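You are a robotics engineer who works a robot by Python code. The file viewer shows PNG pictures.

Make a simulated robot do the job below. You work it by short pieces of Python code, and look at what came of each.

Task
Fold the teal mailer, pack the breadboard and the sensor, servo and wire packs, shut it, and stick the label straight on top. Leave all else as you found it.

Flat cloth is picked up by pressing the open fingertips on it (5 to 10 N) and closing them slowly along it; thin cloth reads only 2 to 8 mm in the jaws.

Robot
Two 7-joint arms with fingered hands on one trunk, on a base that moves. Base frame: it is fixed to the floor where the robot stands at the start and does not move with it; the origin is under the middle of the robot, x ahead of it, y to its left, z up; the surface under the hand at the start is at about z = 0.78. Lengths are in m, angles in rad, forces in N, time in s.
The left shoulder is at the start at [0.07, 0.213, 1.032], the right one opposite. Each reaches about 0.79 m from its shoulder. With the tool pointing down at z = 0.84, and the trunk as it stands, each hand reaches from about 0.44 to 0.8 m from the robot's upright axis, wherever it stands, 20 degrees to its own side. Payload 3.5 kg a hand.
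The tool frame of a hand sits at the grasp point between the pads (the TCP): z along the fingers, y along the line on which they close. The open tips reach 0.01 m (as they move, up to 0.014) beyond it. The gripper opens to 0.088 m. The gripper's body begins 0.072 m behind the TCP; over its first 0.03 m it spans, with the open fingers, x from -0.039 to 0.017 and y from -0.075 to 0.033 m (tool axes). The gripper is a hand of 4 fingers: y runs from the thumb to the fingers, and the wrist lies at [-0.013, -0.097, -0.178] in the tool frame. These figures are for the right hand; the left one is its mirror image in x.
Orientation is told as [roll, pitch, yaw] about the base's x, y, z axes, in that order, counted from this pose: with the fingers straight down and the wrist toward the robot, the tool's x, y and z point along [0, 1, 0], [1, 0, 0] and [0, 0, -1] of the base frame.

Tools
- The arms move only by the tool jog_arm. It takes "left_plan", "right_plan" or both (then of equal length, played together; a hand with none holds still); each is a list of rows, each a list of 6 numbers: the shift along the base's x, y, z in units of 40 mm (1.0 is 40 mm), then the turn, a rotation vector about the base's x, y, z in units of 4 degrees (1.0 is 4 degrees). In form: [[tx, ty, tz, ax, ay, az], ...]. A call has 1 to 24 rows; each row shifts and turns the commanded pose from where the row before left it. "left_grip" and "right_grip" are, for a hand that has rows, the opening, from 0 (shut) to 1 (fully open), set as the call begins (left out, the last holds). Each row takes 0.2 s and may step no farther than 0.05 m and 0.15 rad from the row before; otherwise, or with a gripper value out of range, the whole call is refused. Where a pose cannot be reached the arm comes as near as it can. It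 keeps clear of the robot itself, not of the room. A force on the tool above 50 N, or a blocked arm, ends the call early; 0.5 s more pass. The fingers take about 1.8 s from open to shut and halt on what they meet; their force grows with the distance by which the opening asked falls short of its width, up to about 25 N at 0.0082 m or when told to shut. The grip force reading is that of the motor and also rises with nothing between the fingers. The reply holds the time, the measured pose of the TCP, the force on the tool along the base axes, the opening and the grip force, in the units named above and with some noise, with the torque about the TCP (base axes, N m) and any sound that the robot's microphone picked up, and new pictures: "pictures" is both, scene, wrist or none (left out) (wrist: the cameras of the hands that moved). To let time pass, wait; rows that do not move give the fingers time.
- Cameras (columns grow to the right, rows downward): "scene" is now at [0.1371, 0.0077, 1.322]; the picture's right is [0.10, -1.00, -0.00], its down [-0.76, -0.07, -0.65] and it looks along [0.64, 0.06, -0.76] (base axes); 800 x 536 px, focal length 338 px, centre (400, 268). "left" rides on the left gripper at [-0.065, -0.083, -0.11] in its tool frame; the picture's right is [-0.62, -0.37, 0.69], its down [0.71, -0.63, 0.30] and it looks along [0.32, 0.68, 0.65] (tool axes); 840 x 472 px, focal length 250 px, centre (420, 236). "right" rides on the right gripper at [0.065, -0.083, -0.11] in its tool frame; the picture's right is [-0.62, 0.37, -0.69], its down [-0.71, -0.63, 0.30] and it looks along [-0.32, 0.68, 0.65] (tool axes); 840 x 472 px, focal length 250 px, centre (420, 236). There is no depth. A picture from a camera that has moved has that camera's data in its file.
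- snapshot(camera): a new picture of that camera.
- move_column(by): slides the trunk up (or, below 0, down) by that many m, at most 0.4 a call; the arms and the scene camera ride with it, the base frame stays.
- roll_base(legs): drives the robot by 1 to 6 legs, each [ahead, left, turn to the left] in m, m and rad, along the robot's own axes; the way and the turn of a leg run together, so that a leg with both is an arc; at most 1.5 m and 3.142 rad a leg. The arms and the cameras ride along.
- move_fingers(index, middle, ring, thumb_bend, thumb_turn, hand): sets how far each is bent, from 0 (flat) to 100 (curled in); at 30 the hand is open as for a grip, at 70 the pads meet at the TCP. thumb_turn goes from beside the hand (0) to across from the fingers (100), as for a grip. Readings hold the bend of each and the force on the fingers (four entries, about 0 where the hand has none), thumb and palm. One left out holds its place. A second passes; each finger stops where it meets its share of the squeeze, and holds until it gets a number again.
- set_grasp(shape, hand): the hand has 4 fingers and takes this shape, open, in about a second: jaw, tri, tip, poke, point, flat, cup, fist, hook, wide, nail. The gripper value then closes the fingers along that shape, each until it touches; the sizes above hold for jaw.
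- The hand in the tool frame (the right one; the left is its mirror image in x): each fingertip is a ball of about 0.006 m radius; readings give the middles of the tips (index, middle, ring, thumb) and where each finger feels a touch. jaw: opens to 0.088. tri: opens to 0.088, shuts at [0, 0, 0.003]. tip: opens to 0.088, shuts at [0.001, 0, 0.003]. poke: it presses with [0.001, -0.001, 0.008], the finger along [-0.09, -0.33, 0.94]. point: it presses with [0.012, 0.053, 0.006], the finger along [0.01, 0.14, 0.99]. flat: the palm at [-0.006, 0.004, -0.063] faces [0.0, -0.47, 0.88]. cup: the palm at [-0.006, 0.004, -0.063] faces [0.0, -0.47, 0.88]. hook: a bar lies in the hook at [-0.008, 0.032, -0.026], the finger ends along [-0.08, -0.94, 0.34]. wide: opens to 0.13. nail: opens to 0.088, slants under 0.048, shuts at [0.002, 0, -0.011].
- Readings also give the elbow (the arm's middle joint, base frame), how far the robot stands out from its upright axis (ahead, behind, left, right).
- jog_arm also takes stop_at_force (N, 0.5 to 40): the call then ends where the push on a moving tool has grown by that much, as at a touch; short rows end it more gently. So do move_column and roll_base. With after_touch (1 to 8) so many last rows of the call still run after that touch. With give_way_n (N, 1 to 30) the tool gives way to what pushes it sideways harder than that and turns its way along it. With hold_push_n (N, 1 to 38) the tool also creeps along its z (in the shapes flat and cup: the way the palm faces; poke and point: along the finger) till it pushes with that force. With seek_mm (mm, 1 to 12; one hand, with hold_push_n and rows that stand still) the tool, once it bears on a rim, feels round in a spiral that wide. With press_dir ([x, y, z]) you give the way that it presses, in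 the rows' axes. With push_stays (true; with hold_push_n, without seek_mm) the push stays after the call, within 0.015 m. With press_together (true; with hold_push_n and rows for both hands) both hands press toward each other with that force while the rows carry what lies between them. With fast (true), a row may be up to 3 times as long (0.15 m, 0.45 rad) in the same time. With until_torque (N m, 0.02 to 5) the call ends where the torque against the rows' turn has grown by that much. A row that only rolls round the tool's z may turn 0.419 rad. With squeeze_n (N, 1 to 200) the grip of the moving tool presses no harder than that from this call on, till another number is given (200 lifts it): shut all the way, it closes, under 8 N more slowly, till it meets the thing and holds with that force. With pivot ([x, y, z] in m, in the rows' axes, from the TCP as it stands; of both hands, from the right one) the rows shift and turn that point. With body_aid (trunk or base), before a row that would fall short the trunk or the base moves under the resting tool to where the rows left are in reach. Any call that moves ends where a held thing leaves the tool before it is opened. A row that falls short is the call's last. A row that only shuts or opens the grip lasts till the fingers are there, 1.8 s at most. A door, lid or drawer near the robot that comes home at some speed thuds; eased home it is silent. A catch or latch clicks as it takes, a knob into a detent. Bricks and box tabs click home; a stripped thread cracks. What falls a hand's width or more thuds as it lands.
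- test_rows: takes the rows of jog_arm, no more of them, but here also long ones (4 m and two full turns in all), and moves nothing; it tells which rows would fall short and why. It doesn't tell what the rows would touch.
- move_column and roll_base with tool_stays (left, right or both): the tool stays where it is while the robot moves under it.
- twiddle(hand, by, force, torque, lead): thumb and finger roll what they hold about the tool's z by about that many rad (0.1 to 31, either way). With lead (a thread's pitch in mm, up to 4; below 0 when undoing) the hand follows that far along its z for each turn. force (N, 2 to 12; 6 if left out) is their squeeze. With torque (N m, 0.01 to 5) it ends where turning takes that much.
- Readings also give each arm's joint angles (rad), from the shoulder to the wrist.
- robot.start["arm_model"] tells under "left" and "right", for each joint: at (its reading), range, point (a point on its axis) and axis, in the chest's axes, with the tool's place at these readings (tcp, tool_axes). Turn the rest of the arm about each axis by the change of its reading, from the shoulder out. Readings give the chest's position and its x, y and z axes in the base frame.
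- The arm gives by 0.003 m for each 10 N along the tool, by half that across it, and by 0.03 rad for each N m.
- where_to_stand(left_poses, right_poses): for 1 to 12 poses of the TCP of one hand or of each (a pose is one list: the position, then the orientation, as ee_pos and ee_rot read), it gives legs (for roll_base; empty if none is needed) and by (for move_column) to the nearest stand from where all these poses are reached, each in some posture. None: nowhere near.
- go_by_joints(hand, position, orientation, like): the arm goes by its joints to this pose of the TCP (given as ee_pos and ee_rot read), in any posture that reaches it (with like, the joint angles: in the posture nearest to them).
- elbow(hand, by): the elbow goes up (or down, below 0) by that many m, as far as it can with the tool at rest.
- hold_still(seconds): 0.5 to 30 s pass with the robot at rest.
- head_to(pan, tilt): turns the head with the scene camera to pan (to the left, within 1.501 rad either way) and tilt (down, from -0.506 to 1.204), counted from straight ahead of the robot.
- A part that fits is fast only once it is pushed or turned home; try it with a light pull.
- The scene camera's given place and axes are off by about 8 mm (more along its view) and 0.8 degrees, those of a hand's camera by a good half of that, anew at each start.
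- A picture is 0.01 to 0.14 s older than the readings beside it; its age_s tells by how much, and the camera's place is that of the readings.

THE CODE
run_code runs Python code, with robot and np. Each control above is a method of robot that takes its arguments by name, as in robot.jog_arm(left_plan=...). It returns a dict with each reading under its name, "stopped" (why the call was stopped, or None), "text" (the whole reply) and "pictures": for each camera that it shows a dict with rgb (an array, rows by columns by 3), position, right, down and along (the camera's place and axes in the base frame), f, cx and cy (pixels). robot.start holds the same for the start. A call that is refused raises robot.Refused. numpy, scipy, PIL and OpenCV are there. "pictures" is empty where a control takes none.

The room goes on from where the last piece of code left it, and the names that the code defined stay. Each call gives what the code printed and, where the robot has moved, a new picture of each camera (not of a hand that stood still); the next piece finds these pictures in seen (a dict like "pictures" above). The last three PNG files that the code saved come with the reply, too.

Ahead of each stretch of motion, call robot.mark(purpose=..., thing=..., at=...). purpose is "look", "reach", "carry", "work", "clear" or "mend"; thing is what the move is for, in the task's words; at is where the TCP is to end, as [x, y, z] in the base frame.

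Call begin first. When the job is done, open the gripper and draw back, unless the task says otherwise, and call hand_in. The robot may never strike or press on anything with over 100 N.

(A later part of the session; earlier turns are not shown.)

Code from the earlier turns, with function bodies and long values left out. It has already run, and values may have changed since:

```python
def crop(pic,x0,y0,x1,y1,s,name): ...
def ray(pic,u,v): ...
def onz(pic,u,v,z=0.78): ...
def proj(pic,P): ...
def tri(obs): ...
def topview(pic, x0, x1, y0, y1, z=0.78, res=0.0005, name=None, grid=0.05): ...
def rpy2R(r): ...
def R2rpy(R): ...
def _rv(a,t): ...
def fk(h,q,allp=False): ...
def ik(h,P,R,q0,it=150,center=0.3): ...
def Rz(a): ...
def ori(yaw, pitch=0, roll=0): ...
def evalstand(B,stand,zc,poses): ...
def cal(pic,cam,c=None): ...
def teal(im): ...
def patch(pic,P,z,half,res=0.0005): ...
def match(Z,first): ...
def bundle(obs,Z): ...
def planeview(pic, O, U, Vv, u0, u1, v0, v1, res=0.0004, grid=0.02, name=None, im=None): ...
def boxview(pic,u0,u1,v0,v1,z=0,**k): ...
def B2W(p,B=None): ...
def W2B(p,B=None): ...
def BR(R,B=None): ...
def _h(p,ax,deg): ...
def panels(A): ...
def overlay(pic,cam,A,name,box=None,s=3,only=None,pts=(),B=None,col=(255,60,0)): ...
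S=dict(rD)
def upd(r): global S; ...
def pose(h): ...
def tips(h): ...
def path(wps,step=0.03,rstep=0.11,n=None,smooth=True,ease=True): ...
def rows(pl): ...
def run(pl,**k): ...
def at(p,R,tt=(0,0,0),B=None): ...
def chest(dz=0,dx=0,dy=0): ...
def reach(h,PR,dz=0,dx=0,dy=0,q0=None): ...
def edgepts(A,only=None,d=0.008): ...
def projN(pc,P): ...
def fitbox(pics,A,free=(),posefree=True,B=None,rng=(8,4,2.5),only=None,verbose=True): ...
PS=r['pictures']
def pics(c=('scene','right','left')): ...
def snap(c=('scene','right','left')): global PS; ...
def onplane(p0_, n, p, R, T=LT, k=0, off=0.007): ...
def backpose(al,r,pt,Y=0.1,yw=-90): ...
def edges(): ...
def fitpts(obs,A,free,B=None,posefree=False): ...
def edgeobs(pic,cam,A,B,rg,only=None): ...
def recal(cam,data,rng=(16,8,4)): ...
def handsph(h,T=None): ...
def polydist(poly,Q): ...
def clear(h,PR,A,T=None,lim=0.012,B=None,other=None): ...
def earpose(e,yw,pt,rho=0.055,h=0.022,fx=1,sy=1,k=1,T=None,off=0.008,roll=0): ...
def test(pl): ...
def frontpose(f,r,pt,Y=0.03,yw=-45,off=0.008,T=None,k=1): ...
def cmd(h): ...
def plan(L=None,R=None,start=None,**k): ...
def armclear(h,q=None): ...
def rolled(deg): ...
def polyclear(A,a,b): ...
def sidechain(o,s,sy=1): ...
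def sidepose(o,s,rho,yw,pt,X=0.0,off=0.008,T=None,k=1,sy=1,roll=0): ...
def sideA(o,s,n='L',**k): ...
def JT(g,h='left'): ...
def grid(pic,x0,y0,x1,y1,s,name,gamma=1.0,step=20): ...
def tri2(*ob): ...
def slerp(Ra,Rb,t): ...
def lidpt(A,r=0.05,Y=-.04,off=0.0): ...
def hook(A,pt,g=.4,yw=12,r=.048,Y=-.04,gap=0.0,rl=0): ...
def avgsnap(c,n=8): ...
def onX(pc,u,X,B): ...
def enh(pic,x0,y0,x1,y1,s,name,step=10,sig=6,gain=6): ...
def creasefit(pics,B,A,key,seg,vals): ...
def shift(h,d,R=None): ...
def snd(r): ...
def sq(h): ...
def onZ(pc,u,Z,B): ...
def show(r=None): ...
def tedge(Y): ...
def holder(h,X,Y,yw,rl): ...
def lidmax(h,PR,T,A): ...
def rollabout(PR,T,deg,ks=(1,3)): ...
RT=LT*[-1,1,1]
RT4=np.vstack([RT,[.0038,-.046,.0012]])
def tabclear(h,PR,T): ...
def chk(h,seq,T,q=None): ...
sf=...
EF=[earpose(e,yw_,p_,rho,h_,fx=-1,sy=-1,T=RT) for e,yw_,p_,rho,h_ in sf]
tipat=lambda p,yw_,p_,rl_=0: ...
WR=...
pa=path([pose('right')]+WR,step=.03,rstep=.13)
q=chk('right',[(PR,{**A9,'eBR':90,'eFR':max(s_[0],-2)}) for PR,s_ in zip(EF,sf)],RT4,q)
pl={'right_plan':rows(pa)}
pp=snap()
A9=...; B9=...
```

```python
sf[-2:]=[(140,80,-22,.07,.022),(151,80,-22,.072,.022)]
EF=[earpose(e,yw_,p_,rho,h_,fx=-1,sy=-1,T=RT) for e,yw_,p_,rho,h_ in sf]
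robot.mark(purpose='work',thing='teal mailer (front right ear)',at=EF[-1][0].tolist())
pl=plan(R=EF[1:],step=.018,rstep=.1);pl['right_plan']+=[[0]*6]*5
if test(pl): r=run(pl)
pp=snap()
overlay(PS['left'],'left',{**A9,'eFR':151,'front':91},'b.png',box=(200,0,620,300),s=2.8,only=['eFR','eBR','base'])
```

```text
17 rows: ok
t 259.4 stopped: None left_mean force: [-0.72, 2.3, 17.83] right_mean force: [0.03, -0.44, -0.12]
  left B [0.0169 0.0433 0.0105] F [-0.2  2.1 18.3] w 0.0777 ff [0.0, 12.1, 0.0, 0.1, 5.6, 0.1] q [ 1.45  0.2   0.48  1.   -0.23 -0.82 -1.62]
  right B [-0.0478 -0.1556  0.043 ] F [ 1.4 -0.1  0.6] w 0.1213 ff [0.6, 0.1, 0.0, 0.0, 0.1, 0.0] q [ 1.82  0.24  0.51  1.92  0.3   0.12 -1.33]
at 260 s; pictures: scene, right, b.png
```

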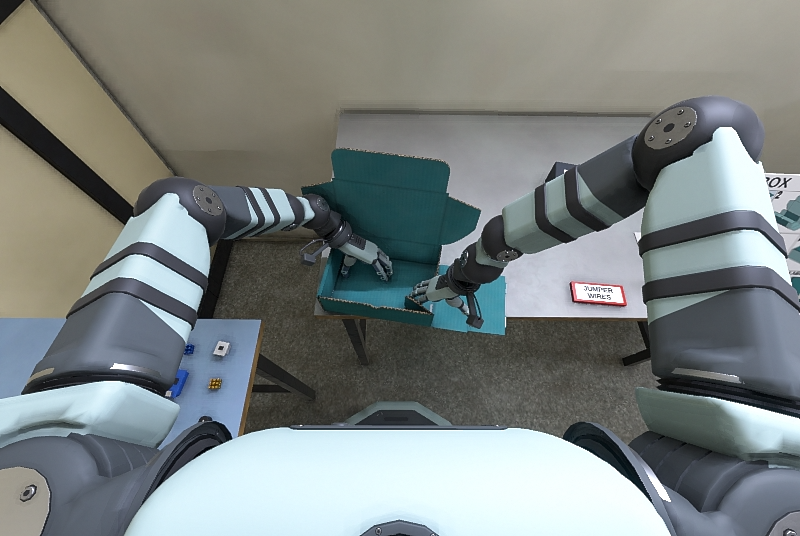

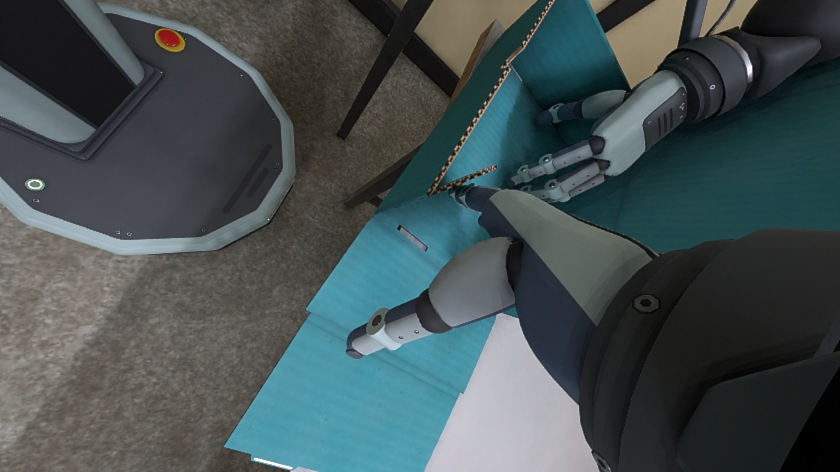

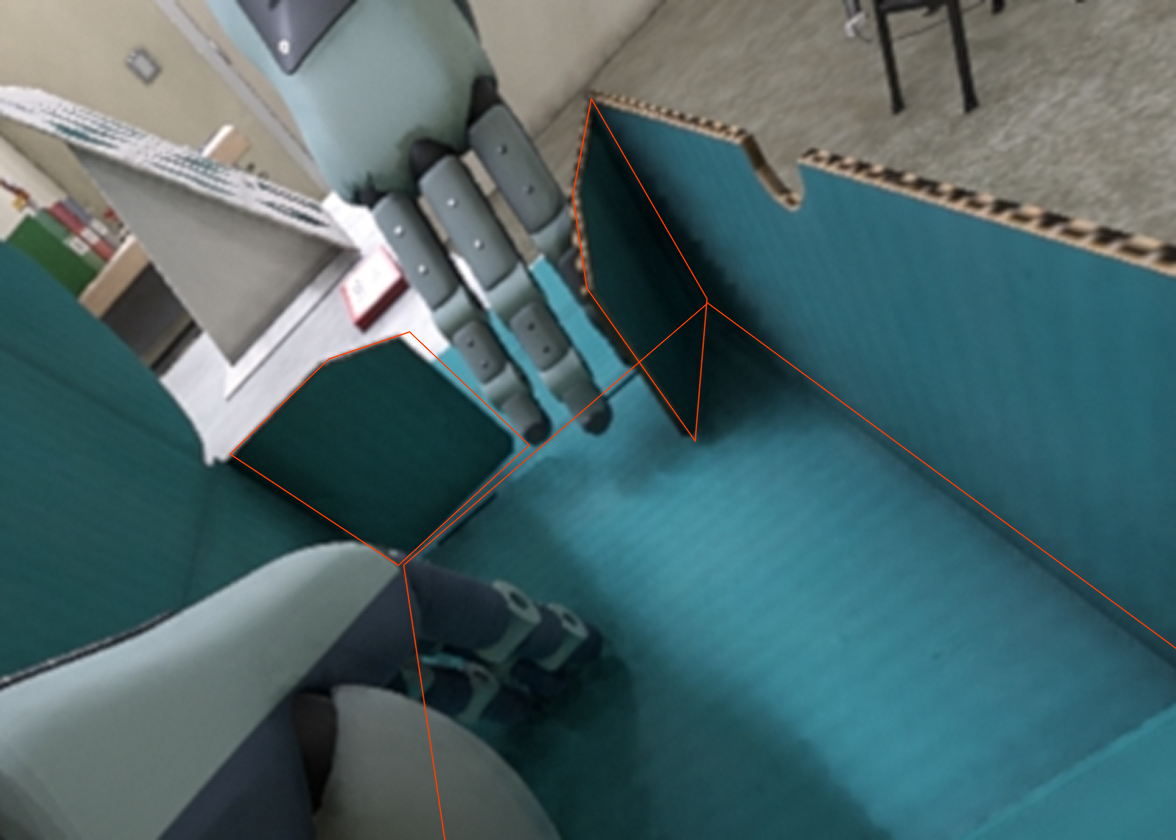

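```python
A9.update(eFR=88,eBR=92,front=91);Ax=dict(A9)
WR=[tipat([-.024,-.135,.026],80,-22),tipat([-.04,-.22,.032],80,-14),tipat([-.062,-.305,.022],80,0),tipat([-.066,-.316,-.012],80,10),tipat([-.066,-.295,-.026],80,12),tipat([-.066,-.264,-.026],80,12)]
pa=path([pose('right')]+WR,step=.03,rstep=.13)
q=chk('right',[(PR,{**A9,'eFR':150 if i<2 else 88}) for i,PR in enumerate(pa)],RT4)
pl1={'right_plan':rows(pa)};test(pl1)
ss=[(0,3,.056,80,12,-.064),(12,6,.056,80,9,-.06),(30,10,.055,83,4,-.04),(50,13,.053,86,4,-.018),(70,16,.052,89,7,-.006),(86,18,.052,90,10,-.004)]
SR=[sidepose(o,s,rho,yw_,p_,X=X,T=RT,sy=-1) for o,s,rho,yw_,p_,X in ss]
print();q=chk('right',[(PR,sideA(s_[0],s_[1],'R')) for PR,s_ in zip(SR,ss)],RT4,q)
test(plan(R=WR+SR))
```

```text
[-0.048 -0.156  0.043] 0.60 tip0/eFR:2 f0/eFR:4 
[-0.047 -0.168  0.044] 0.59 tip0/eFR:9 f0/eFR:11 f2/eBR:12 
[-0.047 -0.196  0.046] 0.55 tip0/eFR:-6 tip1/eFR:-6 tip2/eFR:-6 f0/eFR:-3 f1/eFR:2 f2/eFR:2 tip2/eBR:6 
[-0.048 -0.223  0.046] 0.52 tip1/eFR:9 
[-0.052 -0.25   0.045] 0.49  
[-0.058 -0.278  0.043] 0.48  
[-0.064 -0.304  0.04 ] 0.48  
[-0.07  -0.333  0.035] 0.51  
[-0.078 -0.363  0.026] 0.58  
[-0.085 -0.386  0.014] 0.67  
[-0.088 -0.395 -0.004] 0.75  
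[-0.09  -0.399 -0.035] 0.79  
[-0.09  -0.386 -0.056] 0.85  
[-0.09  -0.359 -0.059] 0.84  
[-0.09  -0.346 -0.059] 0.84 tip2/iR:6 f2/iR:9 tip1/iR:9 f1/iR:11 
14 rows: ok

[-0.088 -0.347 -0.04 ] 0.81 tip2/iR:-3 tip1/iR:-3 tip0/iR:6 f1/iR:8 tip2/table:10
[-0.084 -0.346 -0.001] 0.76 tip2/iR:-1 tip1/iR:-1 tip0/iR:3 f1/iR:10 
[-0.06  -0.331  0.051] 0.61 tip1/iR:2 tip0/iR:4 tip2/iR:5 
[-0.033 -0.296  0.088] 0.58 tip1/iR:2 tip2/iR:9 tip0/iR:9 
[-0.017 -0.25   0.106] 0.60 tip1/iR:2 tip2/iR:11 
[-0.013 -0.209  0.107] 0.61 tip1/iR:2 tip2/iR:11 
23 rows: ok
at 262 s; pictures: scene, right
```

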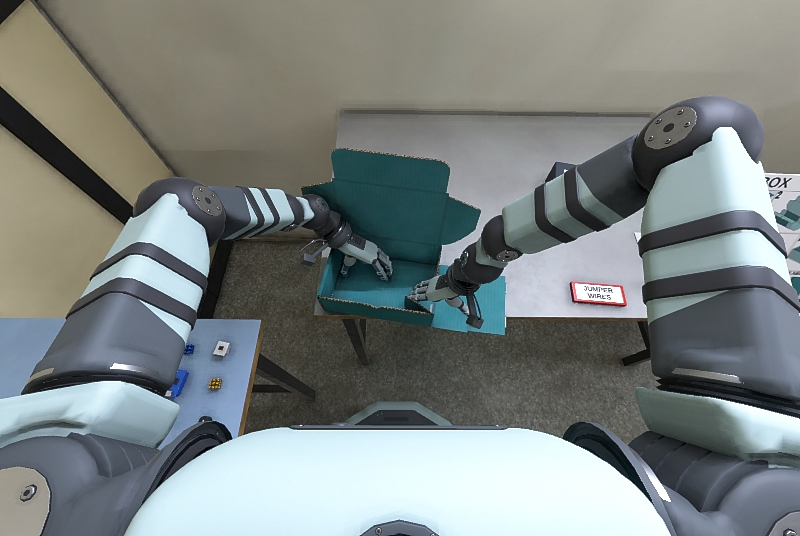

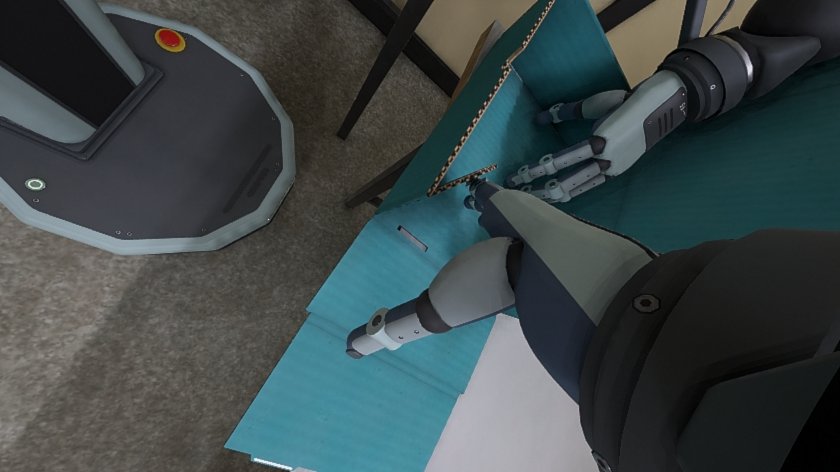

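```python
robot.mark(purpose='reach',thing='teal mailer (right side panel)',at=WR[-1][0].tolist())
r=run(pl1);print(S['right_fingertips'],W2B(tips('right')).round(4))
pp=snap()
B9,A9=fitbox(pp,A9,free=['front','eBR','eFR','lid'],rng=(8,4,2),only=['base','front','eFR','eBR','oR','iR','oL','lid','tuck','dR'])
overlay(PS['scene'],'scene',A9,'a.png',box=(340,200,600,380),s=4.2,B=B9)
overlay(PS['left'],'left',A9,'c.png',box=(200,0,620,300),s=2.8,B=B9,only=['eBR','eFR','base'])
```

```text
t 266.0 stopped: None
  left B [0.0189 0.0425 0.0096] F [-0.1  0.7 16.6] w 0.078 ff [0.0, 11.1, 0.0, 0.1, 5.8, 0.0] q [ 1.44  0.2   0.48  1.   -0.23 -0.82 -1.62]
  right B [-0.0899 -0.3459 -0.06  ] F [-0.2  0.5 -0.6] w 0.1141 ff [0.0, 0.0, 0.0, 0.0, 0.0, 0.1] q [ 1.2   0.99  0.4   1.47 -0.6  -0.44 -2.15]
[[0.0104, 0.0815, -0.0213], [-0.0095, 0.0889, -0.0161], [-0.0264, 0.0822, -0.0199], [0.0043, -0.0461, 0.0033]] [[-0.0875 -0.2699 -0.0222]
 [-0.0665 -0.2651 -0.0257]
 [-0.0511 -0.2752 -0.0234]
 [-0.1016 -0.3889 -0.0728]]
fit: shift [-0.0009  0.0003] turn -0.48 {'front': 93.2, 'eBR': 99.4, 'eFR': 81.3, 'lid': -5.1} med 0.6 {'base': 63, 'front': 121, 'lid': 7, 'tuck': 65, 'oL': 29, 'eFR': 11, 'eBR': 22, 'dR': 58, 'oR': 27, 'iR': 46}
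at 267 s; pictures: scene, right, a.png, c.png
```

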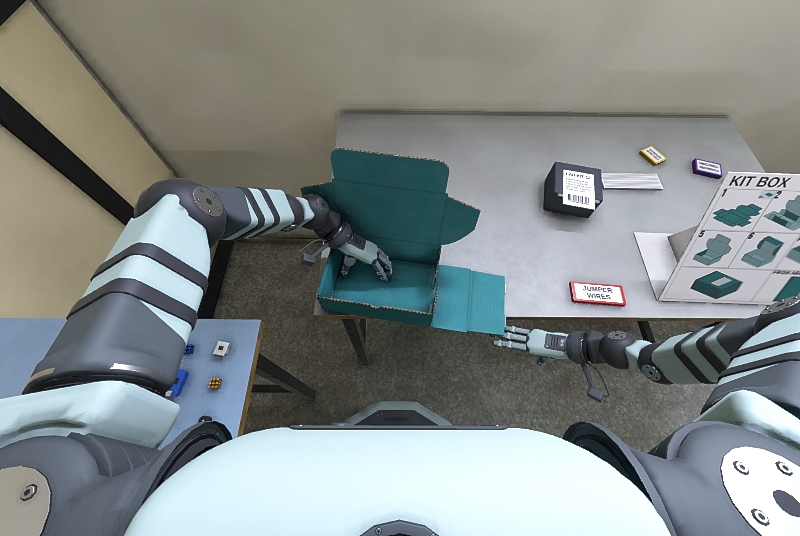

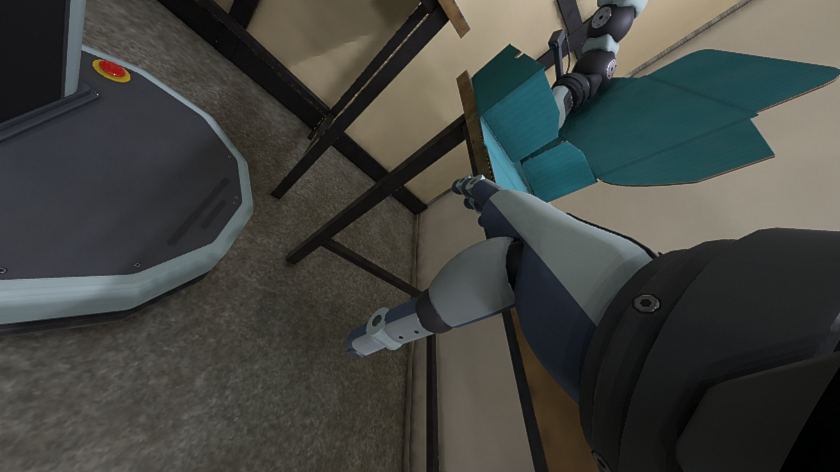

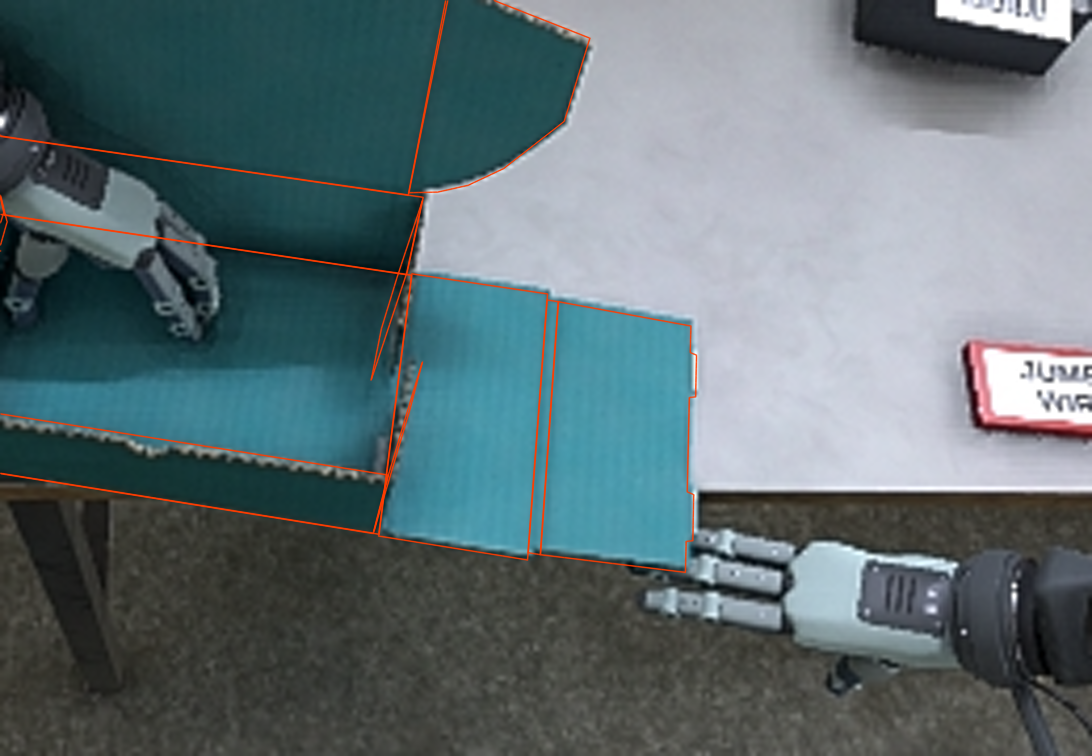

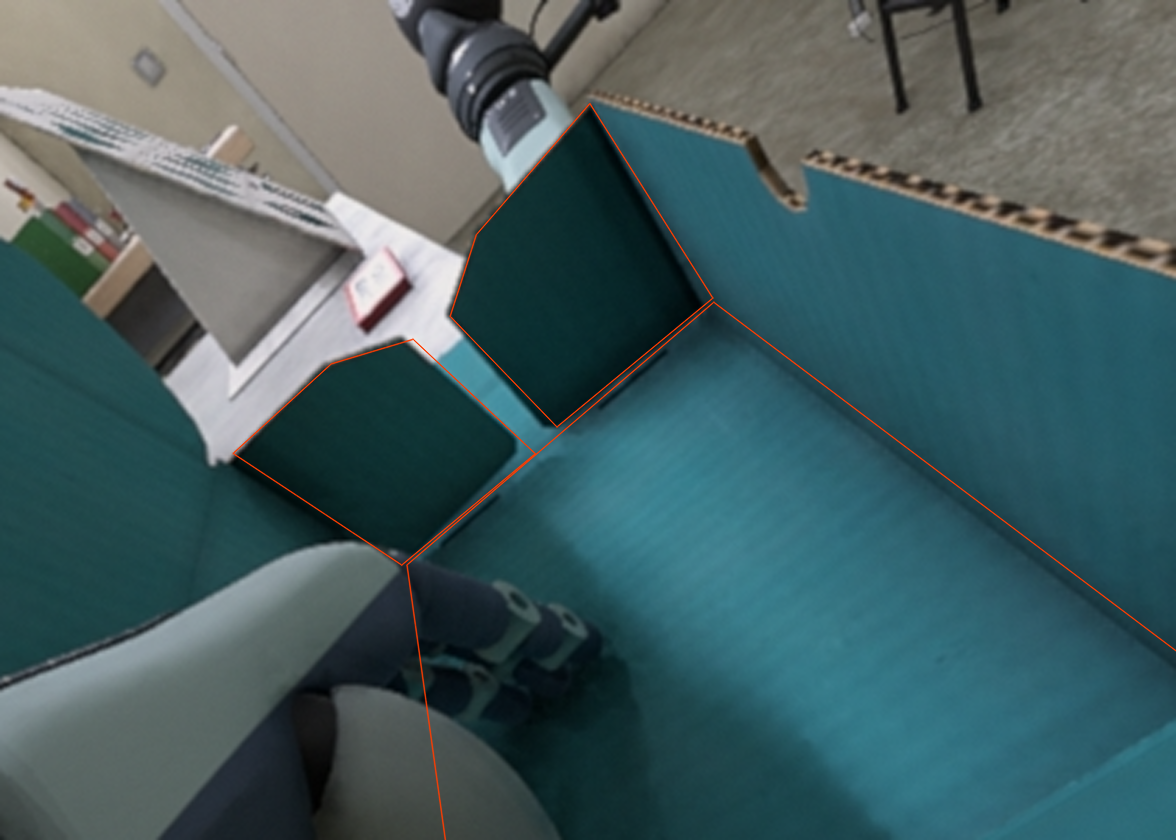

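```python
A9.update(eBR=92,eFR=84,front=91);Ax=dict(A9)
robot.mark(purpose='work',thing='teal mailer (right side wall)',at=SR[-1][0].tolist())
pl=plan(R=SR,step=.022)
if test(pl): r=run(pl)
pp=snap()
B9,A10=fitbox(pp,sideA(86,18,'R'),free=['oR','iR'],rng=(10,5,2),only=['base','front','oR','iR','oL','lid','tuck','dR'])
overlay(PS['scene'],'scene',A10,'a.png',box=(340,160,580,350),s=4.5,B=B9)
overlay(PS['left'],'left',A10,'c.png',box=(200,0,620,300),s=2.8,B=B9,only=['eBR','eFR','base','oR','iR'])
```

```text
14 rows: ok
t 270.5 stopped: None
  left B [0.017  0.0436 0.0102] F [-1.4  2.3 17.1] w 0.0771 ff [0.0, 10.0, 0.0, 0.1, 7.2, 0.0] q [ 1.45  0.2   0.48  1.   -0.23 -0.82 -1.62]
  right B [-0.0146 -0.2089  0.1077] F [ 0.3 -1.2  0.2] w 0.1147 ff [0.0, 0.8, 0.0, 0.0, 0.0, 0.0] q [ 1.92  0.82  0.35  1.91 -0.15 -0.34 -1.96]
fit: shift [0.0021 0.0017] turn -1.23 {'oR': 85.6, 'iR': 11.8} med 0.77 {'base': 59, 'front': 116, 'lid': 6, 'tuck': 45, 'oL': 31, 'dR': 25, 'oR': 36, 'iR': 32}
at 271 s; pictures: scene, right, a.png, c.png
```

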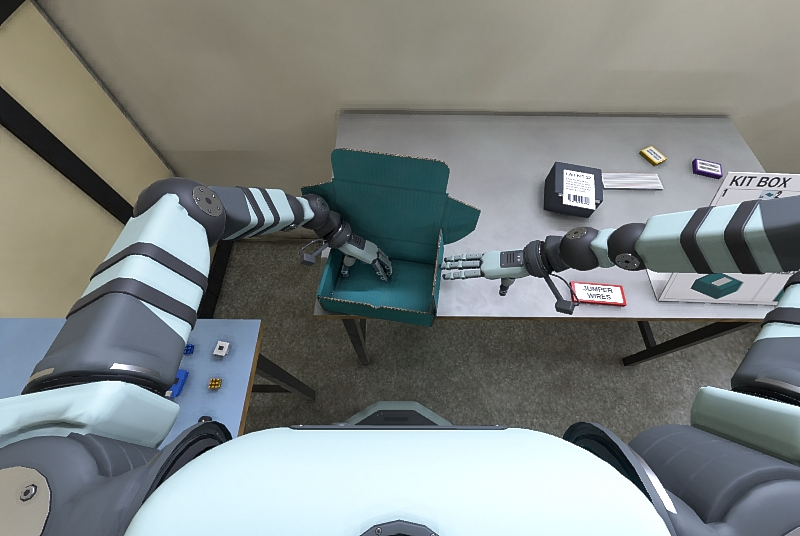

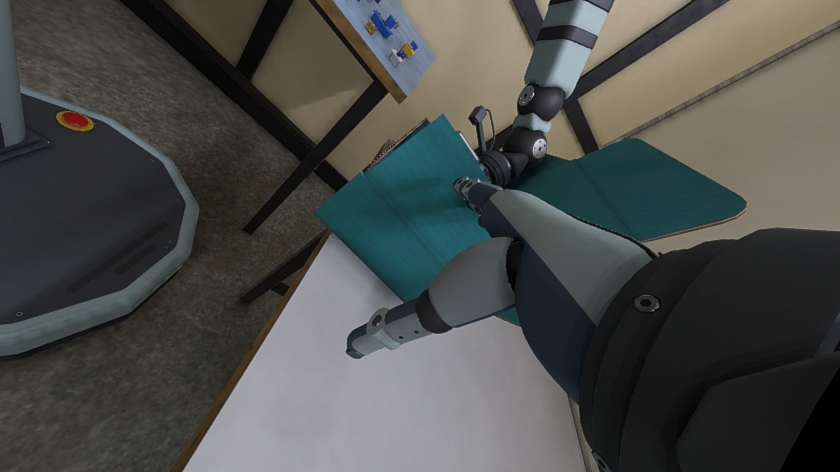

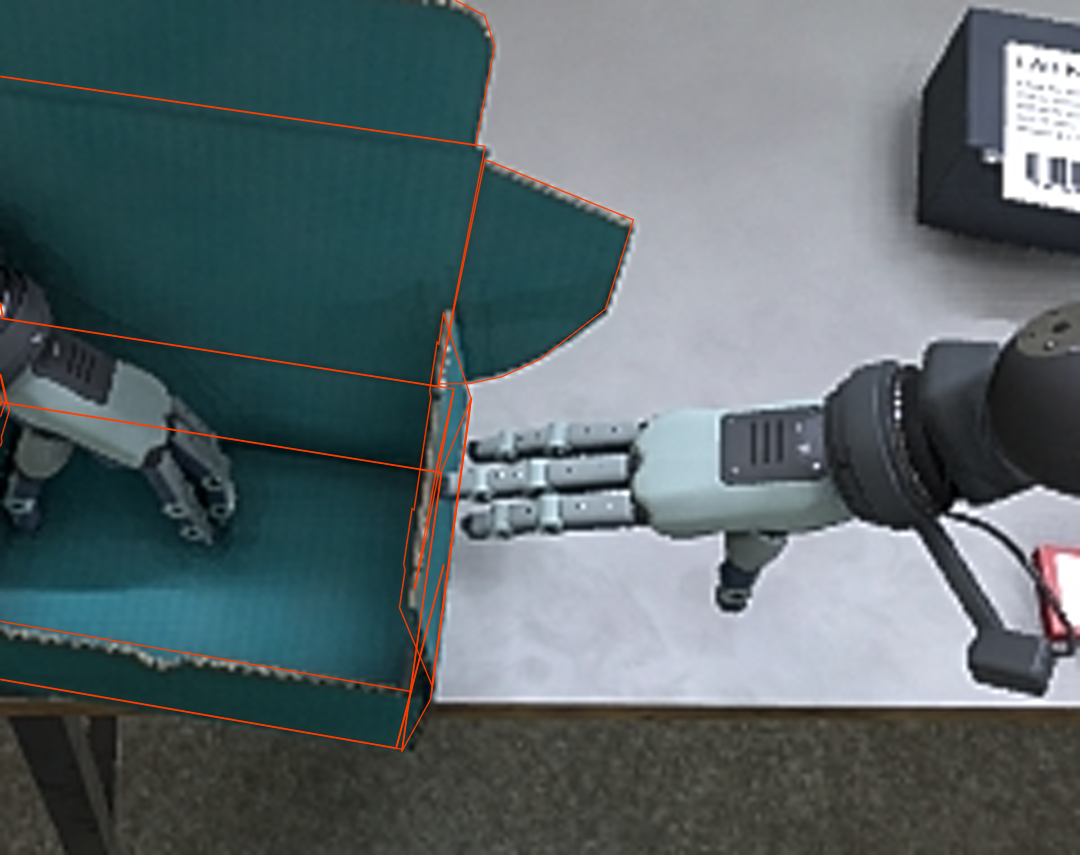

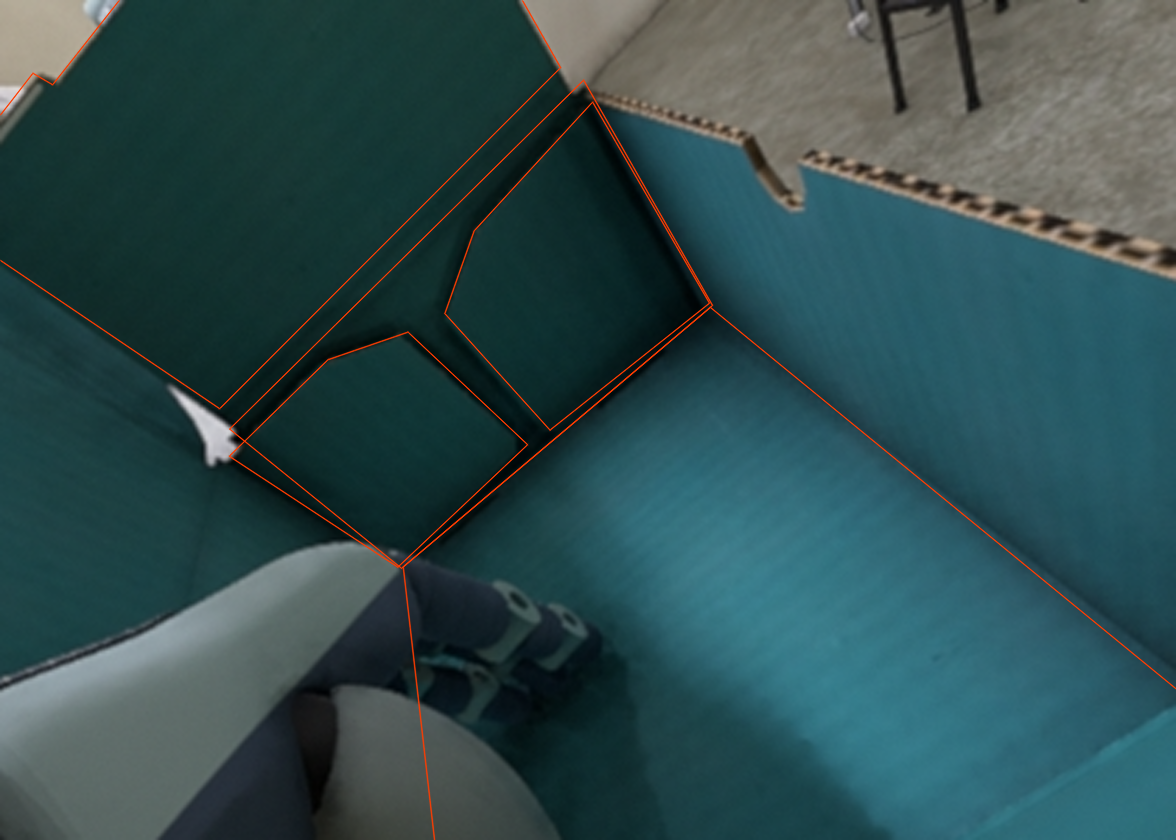

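```python
g=.7;Ax=dict(A9);Ax.update(eFR=90,eBR=92)
sq_=[(87,22,.061,28,0),(90,45,.06,32,-3),(91,68,.056,29,-6),(90,90,.052,21,-9)]
W1=[sidepose(o,s,rho,90,p_,X=-.002,off=.008,T=JT(g,'right')[:3],sy=-1,roll=rl_) for o,s,rho,p_,rl_ in sq_]
W2=[at([-.012,-.1005,.064],ori(90,14,-10)),at([-.012,-.102,.046],ori(90,5,-10))]
q=chk('right',[(PR,sideA(s_[0],s_[1],'R')) for PR,s_ in zip(W1,sq_)],JT(g,'right'))
q=chk('right',[(PR,sideA(90,s,'R')) for PR,s in zip(W2,[115,132])],JT(.56,'right'),q)
print([W2B(PR[0]+PR[1]@JT(g,'right')[3]).round(3).tolist() for PR in W1])
robot.mark(purpose='work',thing='teal mailer (right inner wall)',at=W2[-1][0].tolist())
upd(robot.set_grasp(shape='jaw',hand='right'))
pl=plan(R=W1,step=.016)
if test(pl): r=run(pl,right_grip=g)
print(W2B(tips('right')).round(4))
pp=snap()
grid(PS['left'],200,0,620,300,2.8,'c.png',0.55)
grid(PS['scene'],340,190,520,340,6,'a.png',0.6,10)
```

```text
[-0.011 -0.149  0.133] 0.68 tip1/iR:2 tip0/iR:3 tip2/iR:4 
[-0.01  -0.118  0.118] 0.74 tip1/iR:2 tip0/iR:3 tip2/iR:5 
[-0.01  -0.104  0.098] 0.75 tip0/iR:2 tip1/iR:3 tip3/oR:6 tip3/sR:6 tip2/iR:7 tip3/iR:12 
[-0.01  -0.103  0.084] 0.69 tip0/iR:2 tip1/iR:4 tip3/oR:7 tip2/iR:9 tip3/eFR:11 tip3/sR:11 
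[-0.012 -0.1    0.064] 0.68 tip0/iR:-1 tip3/oR:0 tip1/iR:1 tip3/eFR:3 tip2/iR:5 tip3/sR:10 thb/sR:12 
[-0.012 -0.102  0.046] 0.68 tip0/iR:-5 tip1/iR:-3 tip2/iR:1 tip3/oR:3 thb/oR:5 thb/sR:5 tip3/eFR:6 
[[-0.011, -0.18, 0.112], [-0.009, -0.147, 0.094], [-0.007, -0.134, 0.077], [-0.007, -0.136, 0.067]]
11 rows: ok
t 275.4 stopped: None
  left B [0.0172 0.0431 0.0101] F [-0.9  2.4 17.9] w 0.0776 ff [0.0, 11.3, 0.0, 0.0, 6.6, 0.0] q [ 1.44  0.19  0.48  1.   -0.23 -0.82 -1.62]
  right B [-0.0082 -0.1035  0.0827] F [ 0.1 -0.1  1.7] w 0.0642 ff [1.6, 0.4, 0.0, 0.1, 0.1, 0.0] q [ 1.6   0.66  0.56  1.83 -0.39 -0.13 -2.06]
[[-0.0151 -0.066   0.0933]
 [-0.0008 -0.068   0.0954]
 [ 0.0128 -0.069   0.1002]
 [-0.0057 -0.1378  0.0661]]
at 276 s; pictures: scene, right, c.png, a.png
```

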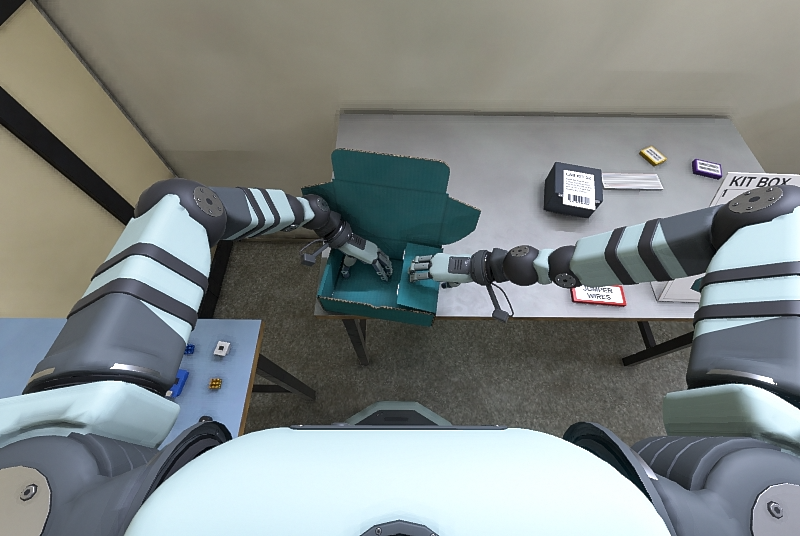

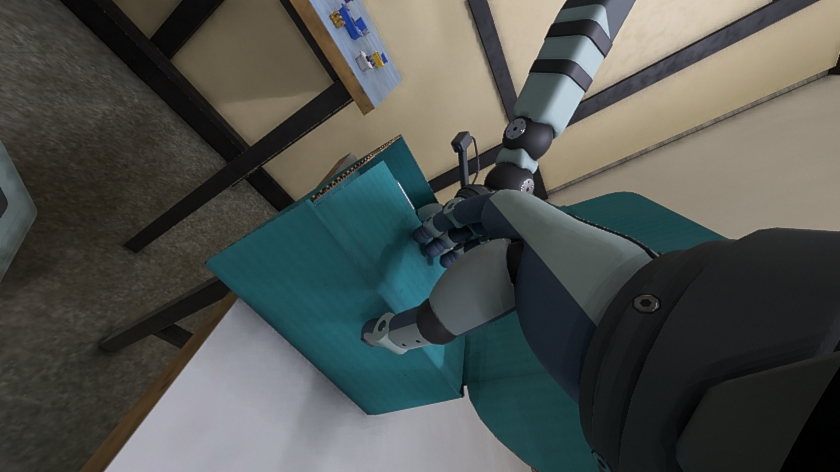

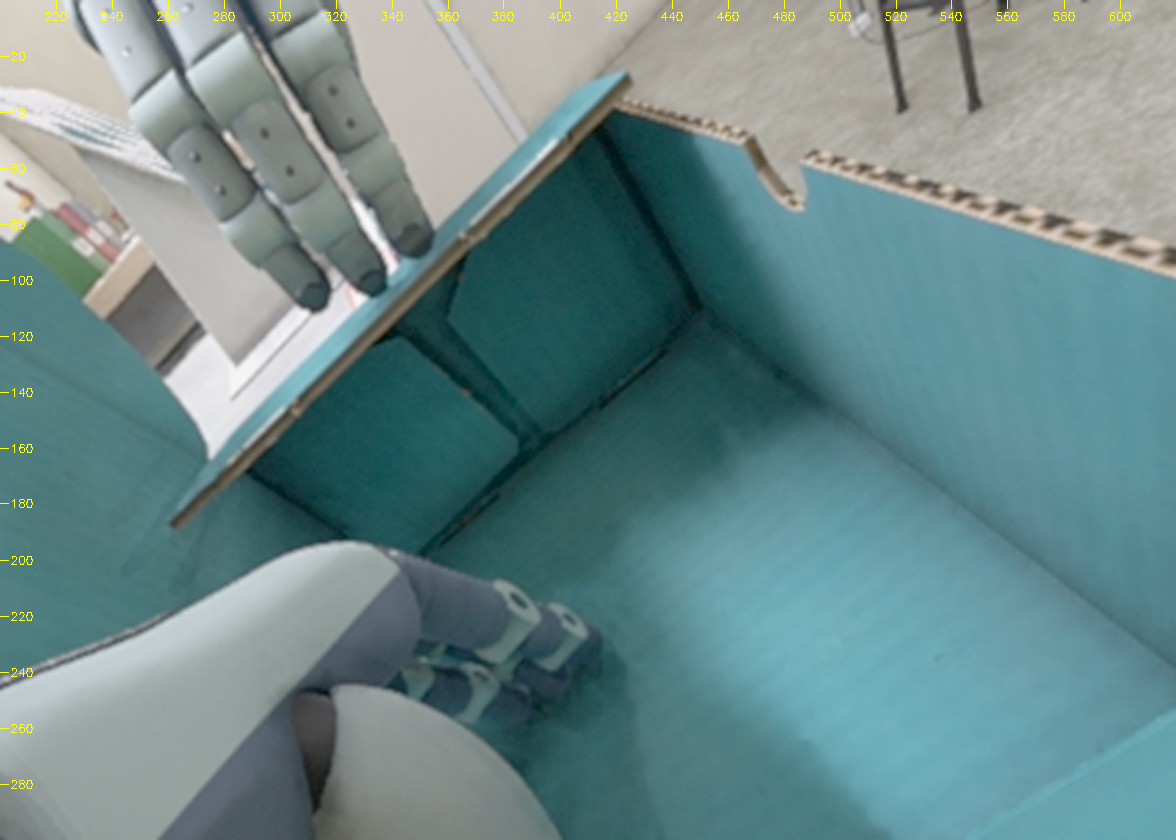

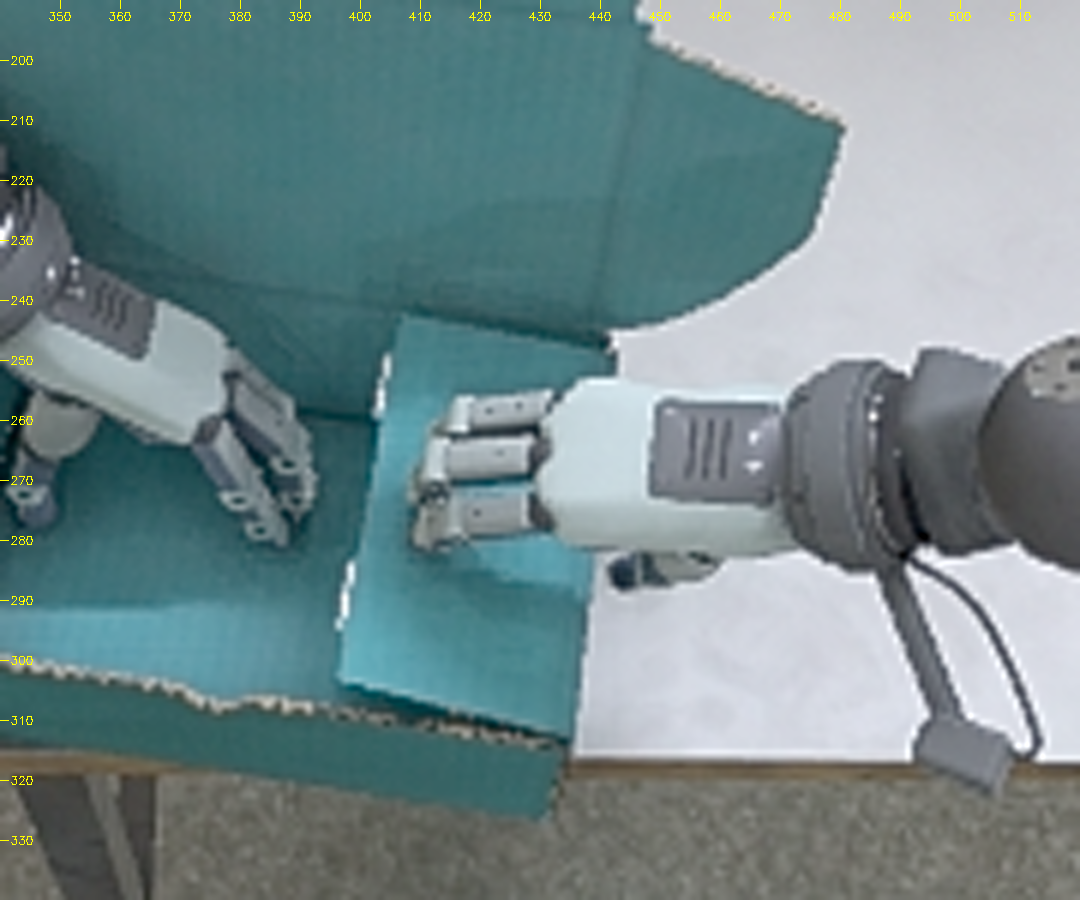

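```python
r=run(plan(R=W2,step=.008),right_grip=.58,stop_at_force=10);sq('right')
if not r['stopped']:
    robot.mark(purpose='work',thing='teal mailer (right inner wall, tabs into the slots)',at=B2W([-.012,-.119,.04]).tolist())
    pl=plan(R=[at([-.012,-.113,.041],ori(90,0,-10))],n=7,ease=False,start={'right':pose('right')})
    r=run(pl,right_grip=0);sq('right')
pp=snap()
grid(PS['left'],200,0,620,300,2.8,'c.png',0.55)
grid(PS['right'],180,100,520,440,3,'b.png',0.6)
```

```text
t 279.7 stopped: stopped in row 4 (right hand): the force on the tool changed by as much as was asked; the commanded pose now lies on the row's line, as far along as the tool got
  left B [0.0178 0.0429 0.0097] F [-0.4  2.5 17.8] w 0.0773 ff [0.0, 10.6, 0.1, 0.0, 6.8, 0.0] q [ 1.44  0.2   0.48  1.   -0.23 -0.82 -1.62]
  right B [-0.0115 -0.1041  0.0686] F [ 1.2 -2.1  1.8] w 0.0409 ff [1.9, 0.6, 0.0, 0.0, 4.5, 0.0] q [ 1.63  0.61  0.54  1.86 -0.31  0.   -2.05]
w 0.0409 gf 5.2 thumb [-0.0087 -0.1304  0.0589] idx [-0.0169 -0.0765  0.0712] []
at 280 s; pictures: scene, right, c.png, b.png
```

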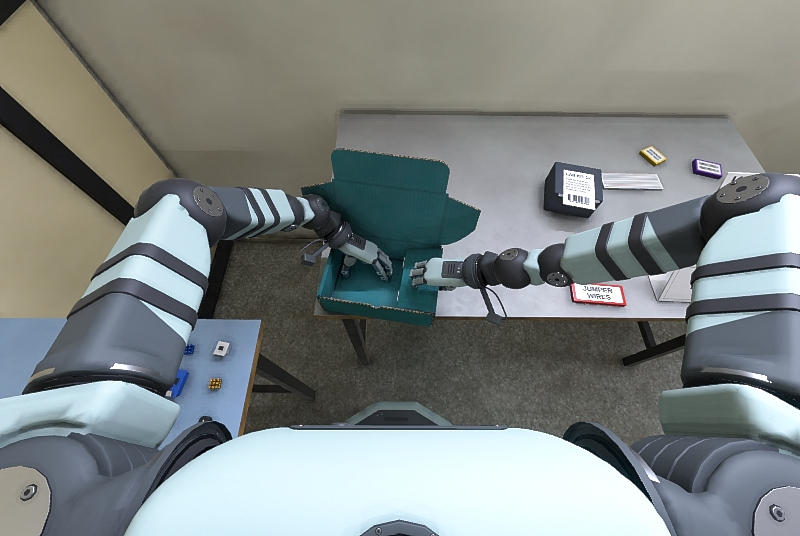

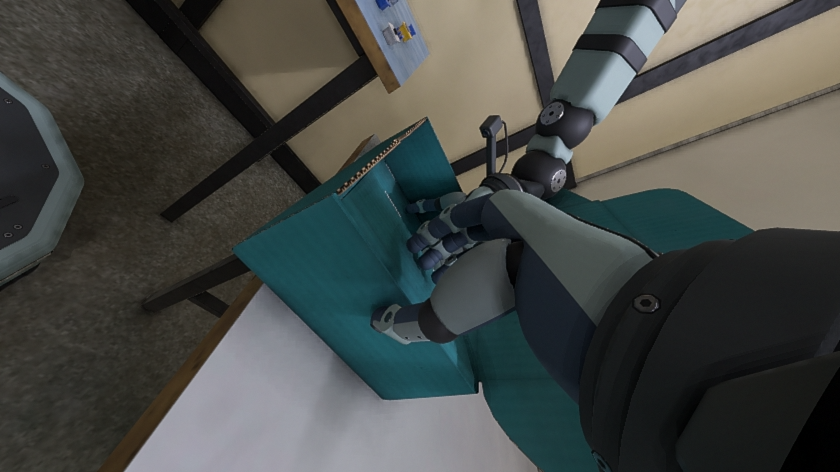

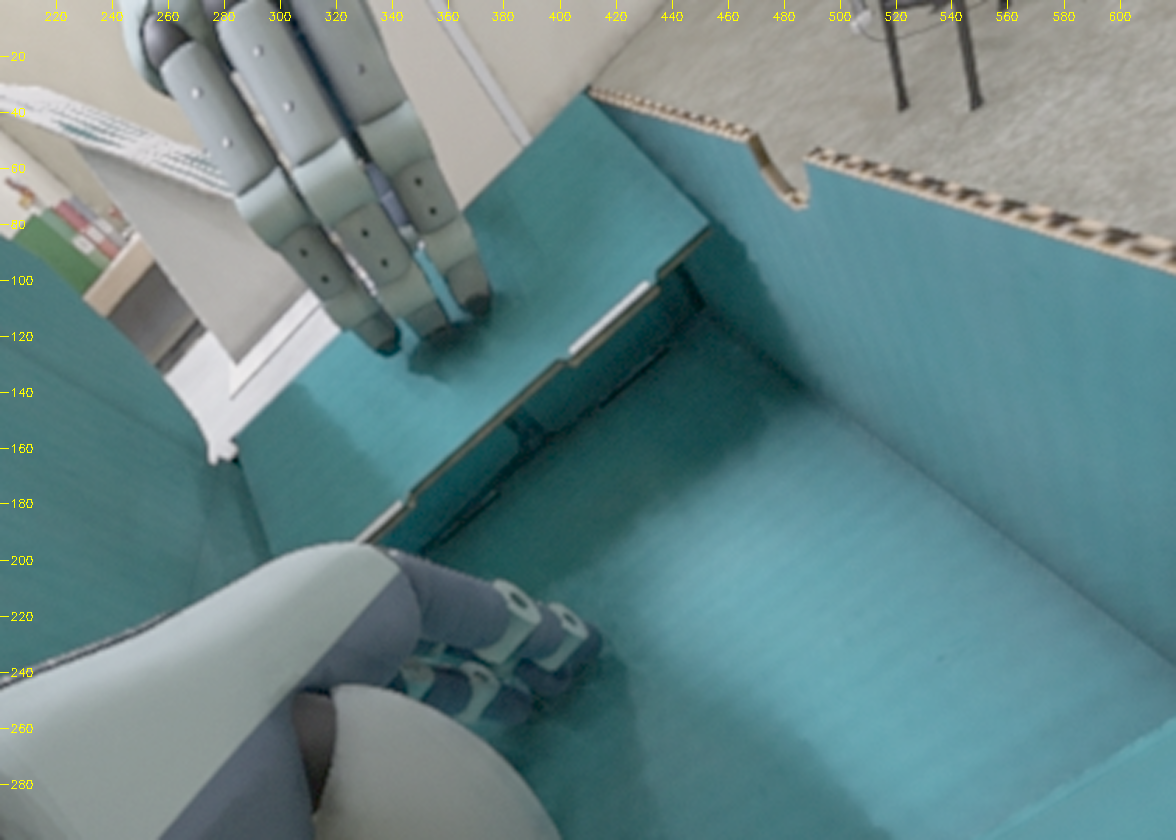

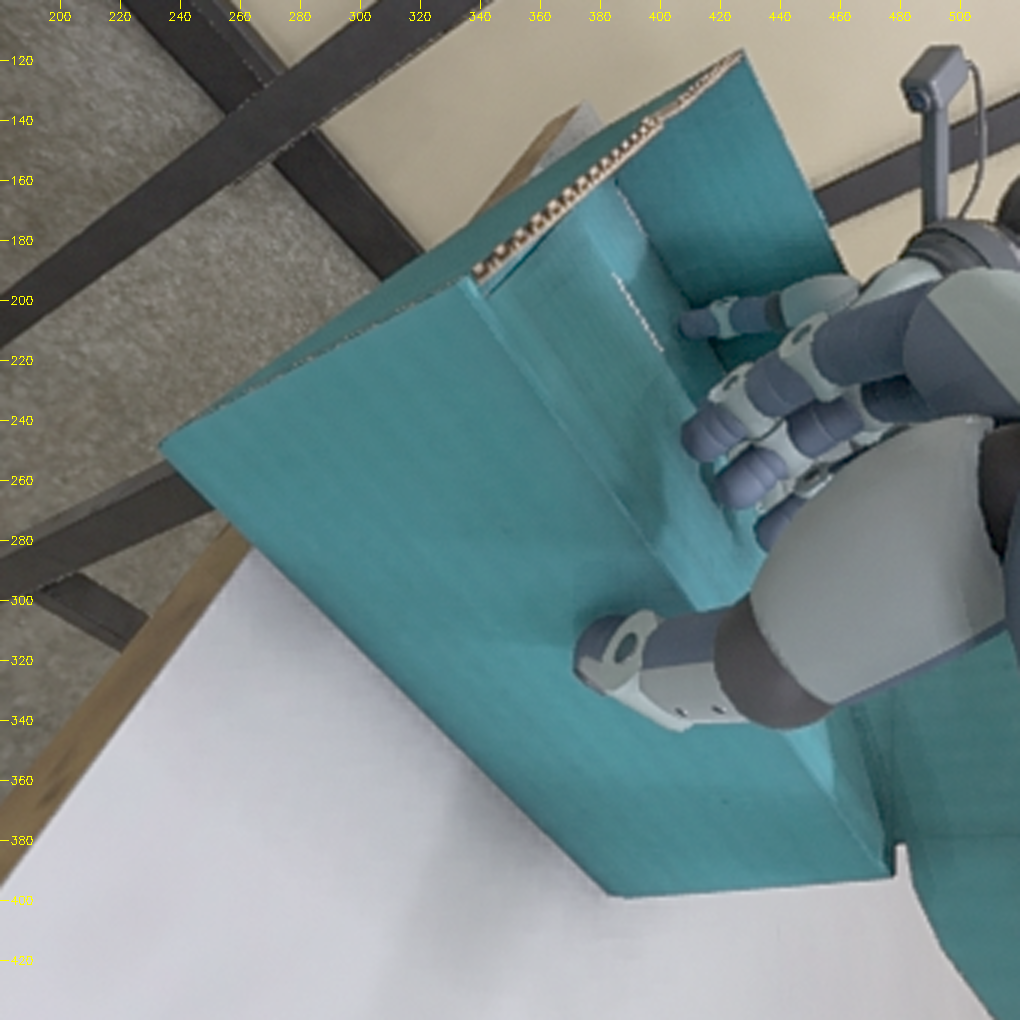

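```python
r=run(plan(R=[at([-.012,-.106,.045],ori(90,4,-10))],step=.008,start={'right':pose('right')}),stop_at_force=12);sq('right')
if not r['stopped']:
    robot.mark(purpose='work',thing='teal mailer (right inner wall, tabs into the slots)',at=B2W([-.012,-.119,.04]).tolist())
    pl=plan(R=[at([-.012,-.118,.04],ori(90,0,-10))],n=7,ease=False,start={'right':pose('right')});pl['right_plan']+=[[0]*6]*3
    r=run(pl,right_grip=0);sq('right')
pp=snap()
grid(PS['left'],200,0,620,300,2.8,'c.png',0.55)
grid(PS['right'],180,100,520,440,3,'b.png',0.6)
```

```text
t 284.1 stopped: None
  left B [0.0175 0.0434 0.0101] F [-0.3  2.  18.4] w 0.0772 ff [0.1, 12.3, 0.1, 0.1, 6.2, 0.0] q [ 1.44  0.2   0.48  1.   -0.24 -0.82 -1.62]
  right B [-0.0137 -0.1026  0.0453] F [0.3 1.4 2.4] w 0.0412 ff [0.9, 1.4, 0.1, 0.1, 0.6, 0.1] q [ 1.65  0.49  0.54  1.84 -0.17  0.12 -1.93]
w 0.0412 gf 0.5 thumb [-0.0128 -0.1313  0.0404] idx [-0.0175 -0.0756  0.044 ] []
t 286.8 stopped: None left_mean force: [-0.33, 0.61, 17.89] right_mean force: [0.21, 3.45, 2.06]
  left B [0.0167 0.0427 0.0101] F [-1.3 -0.5 15.9] w 0.0774 ff [0.0, 9.6, 0.0, 0.1, 7.0, 0.0] q [ 1.44  0.19  0.48  1.   -0.23 -0.82 -1.62]
  right B [-0.0112 -0.1182  0.0414] F [0.3 3.5 1.9] w 0.0172 ff [8.6, 6.9, 2.5, 0.0, 15.1, 0.1] q [ 1.68  0.47  0.52  1.86 -0.1   0.15 -1.9 ]
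w 0.0172 gf 22.3 thumb [-0.0107 -0.1307  0.0396] idx [-0.0162 -0.104   0.0375] []
at 287 s; pictures: scene, right, c.png, b.png
```

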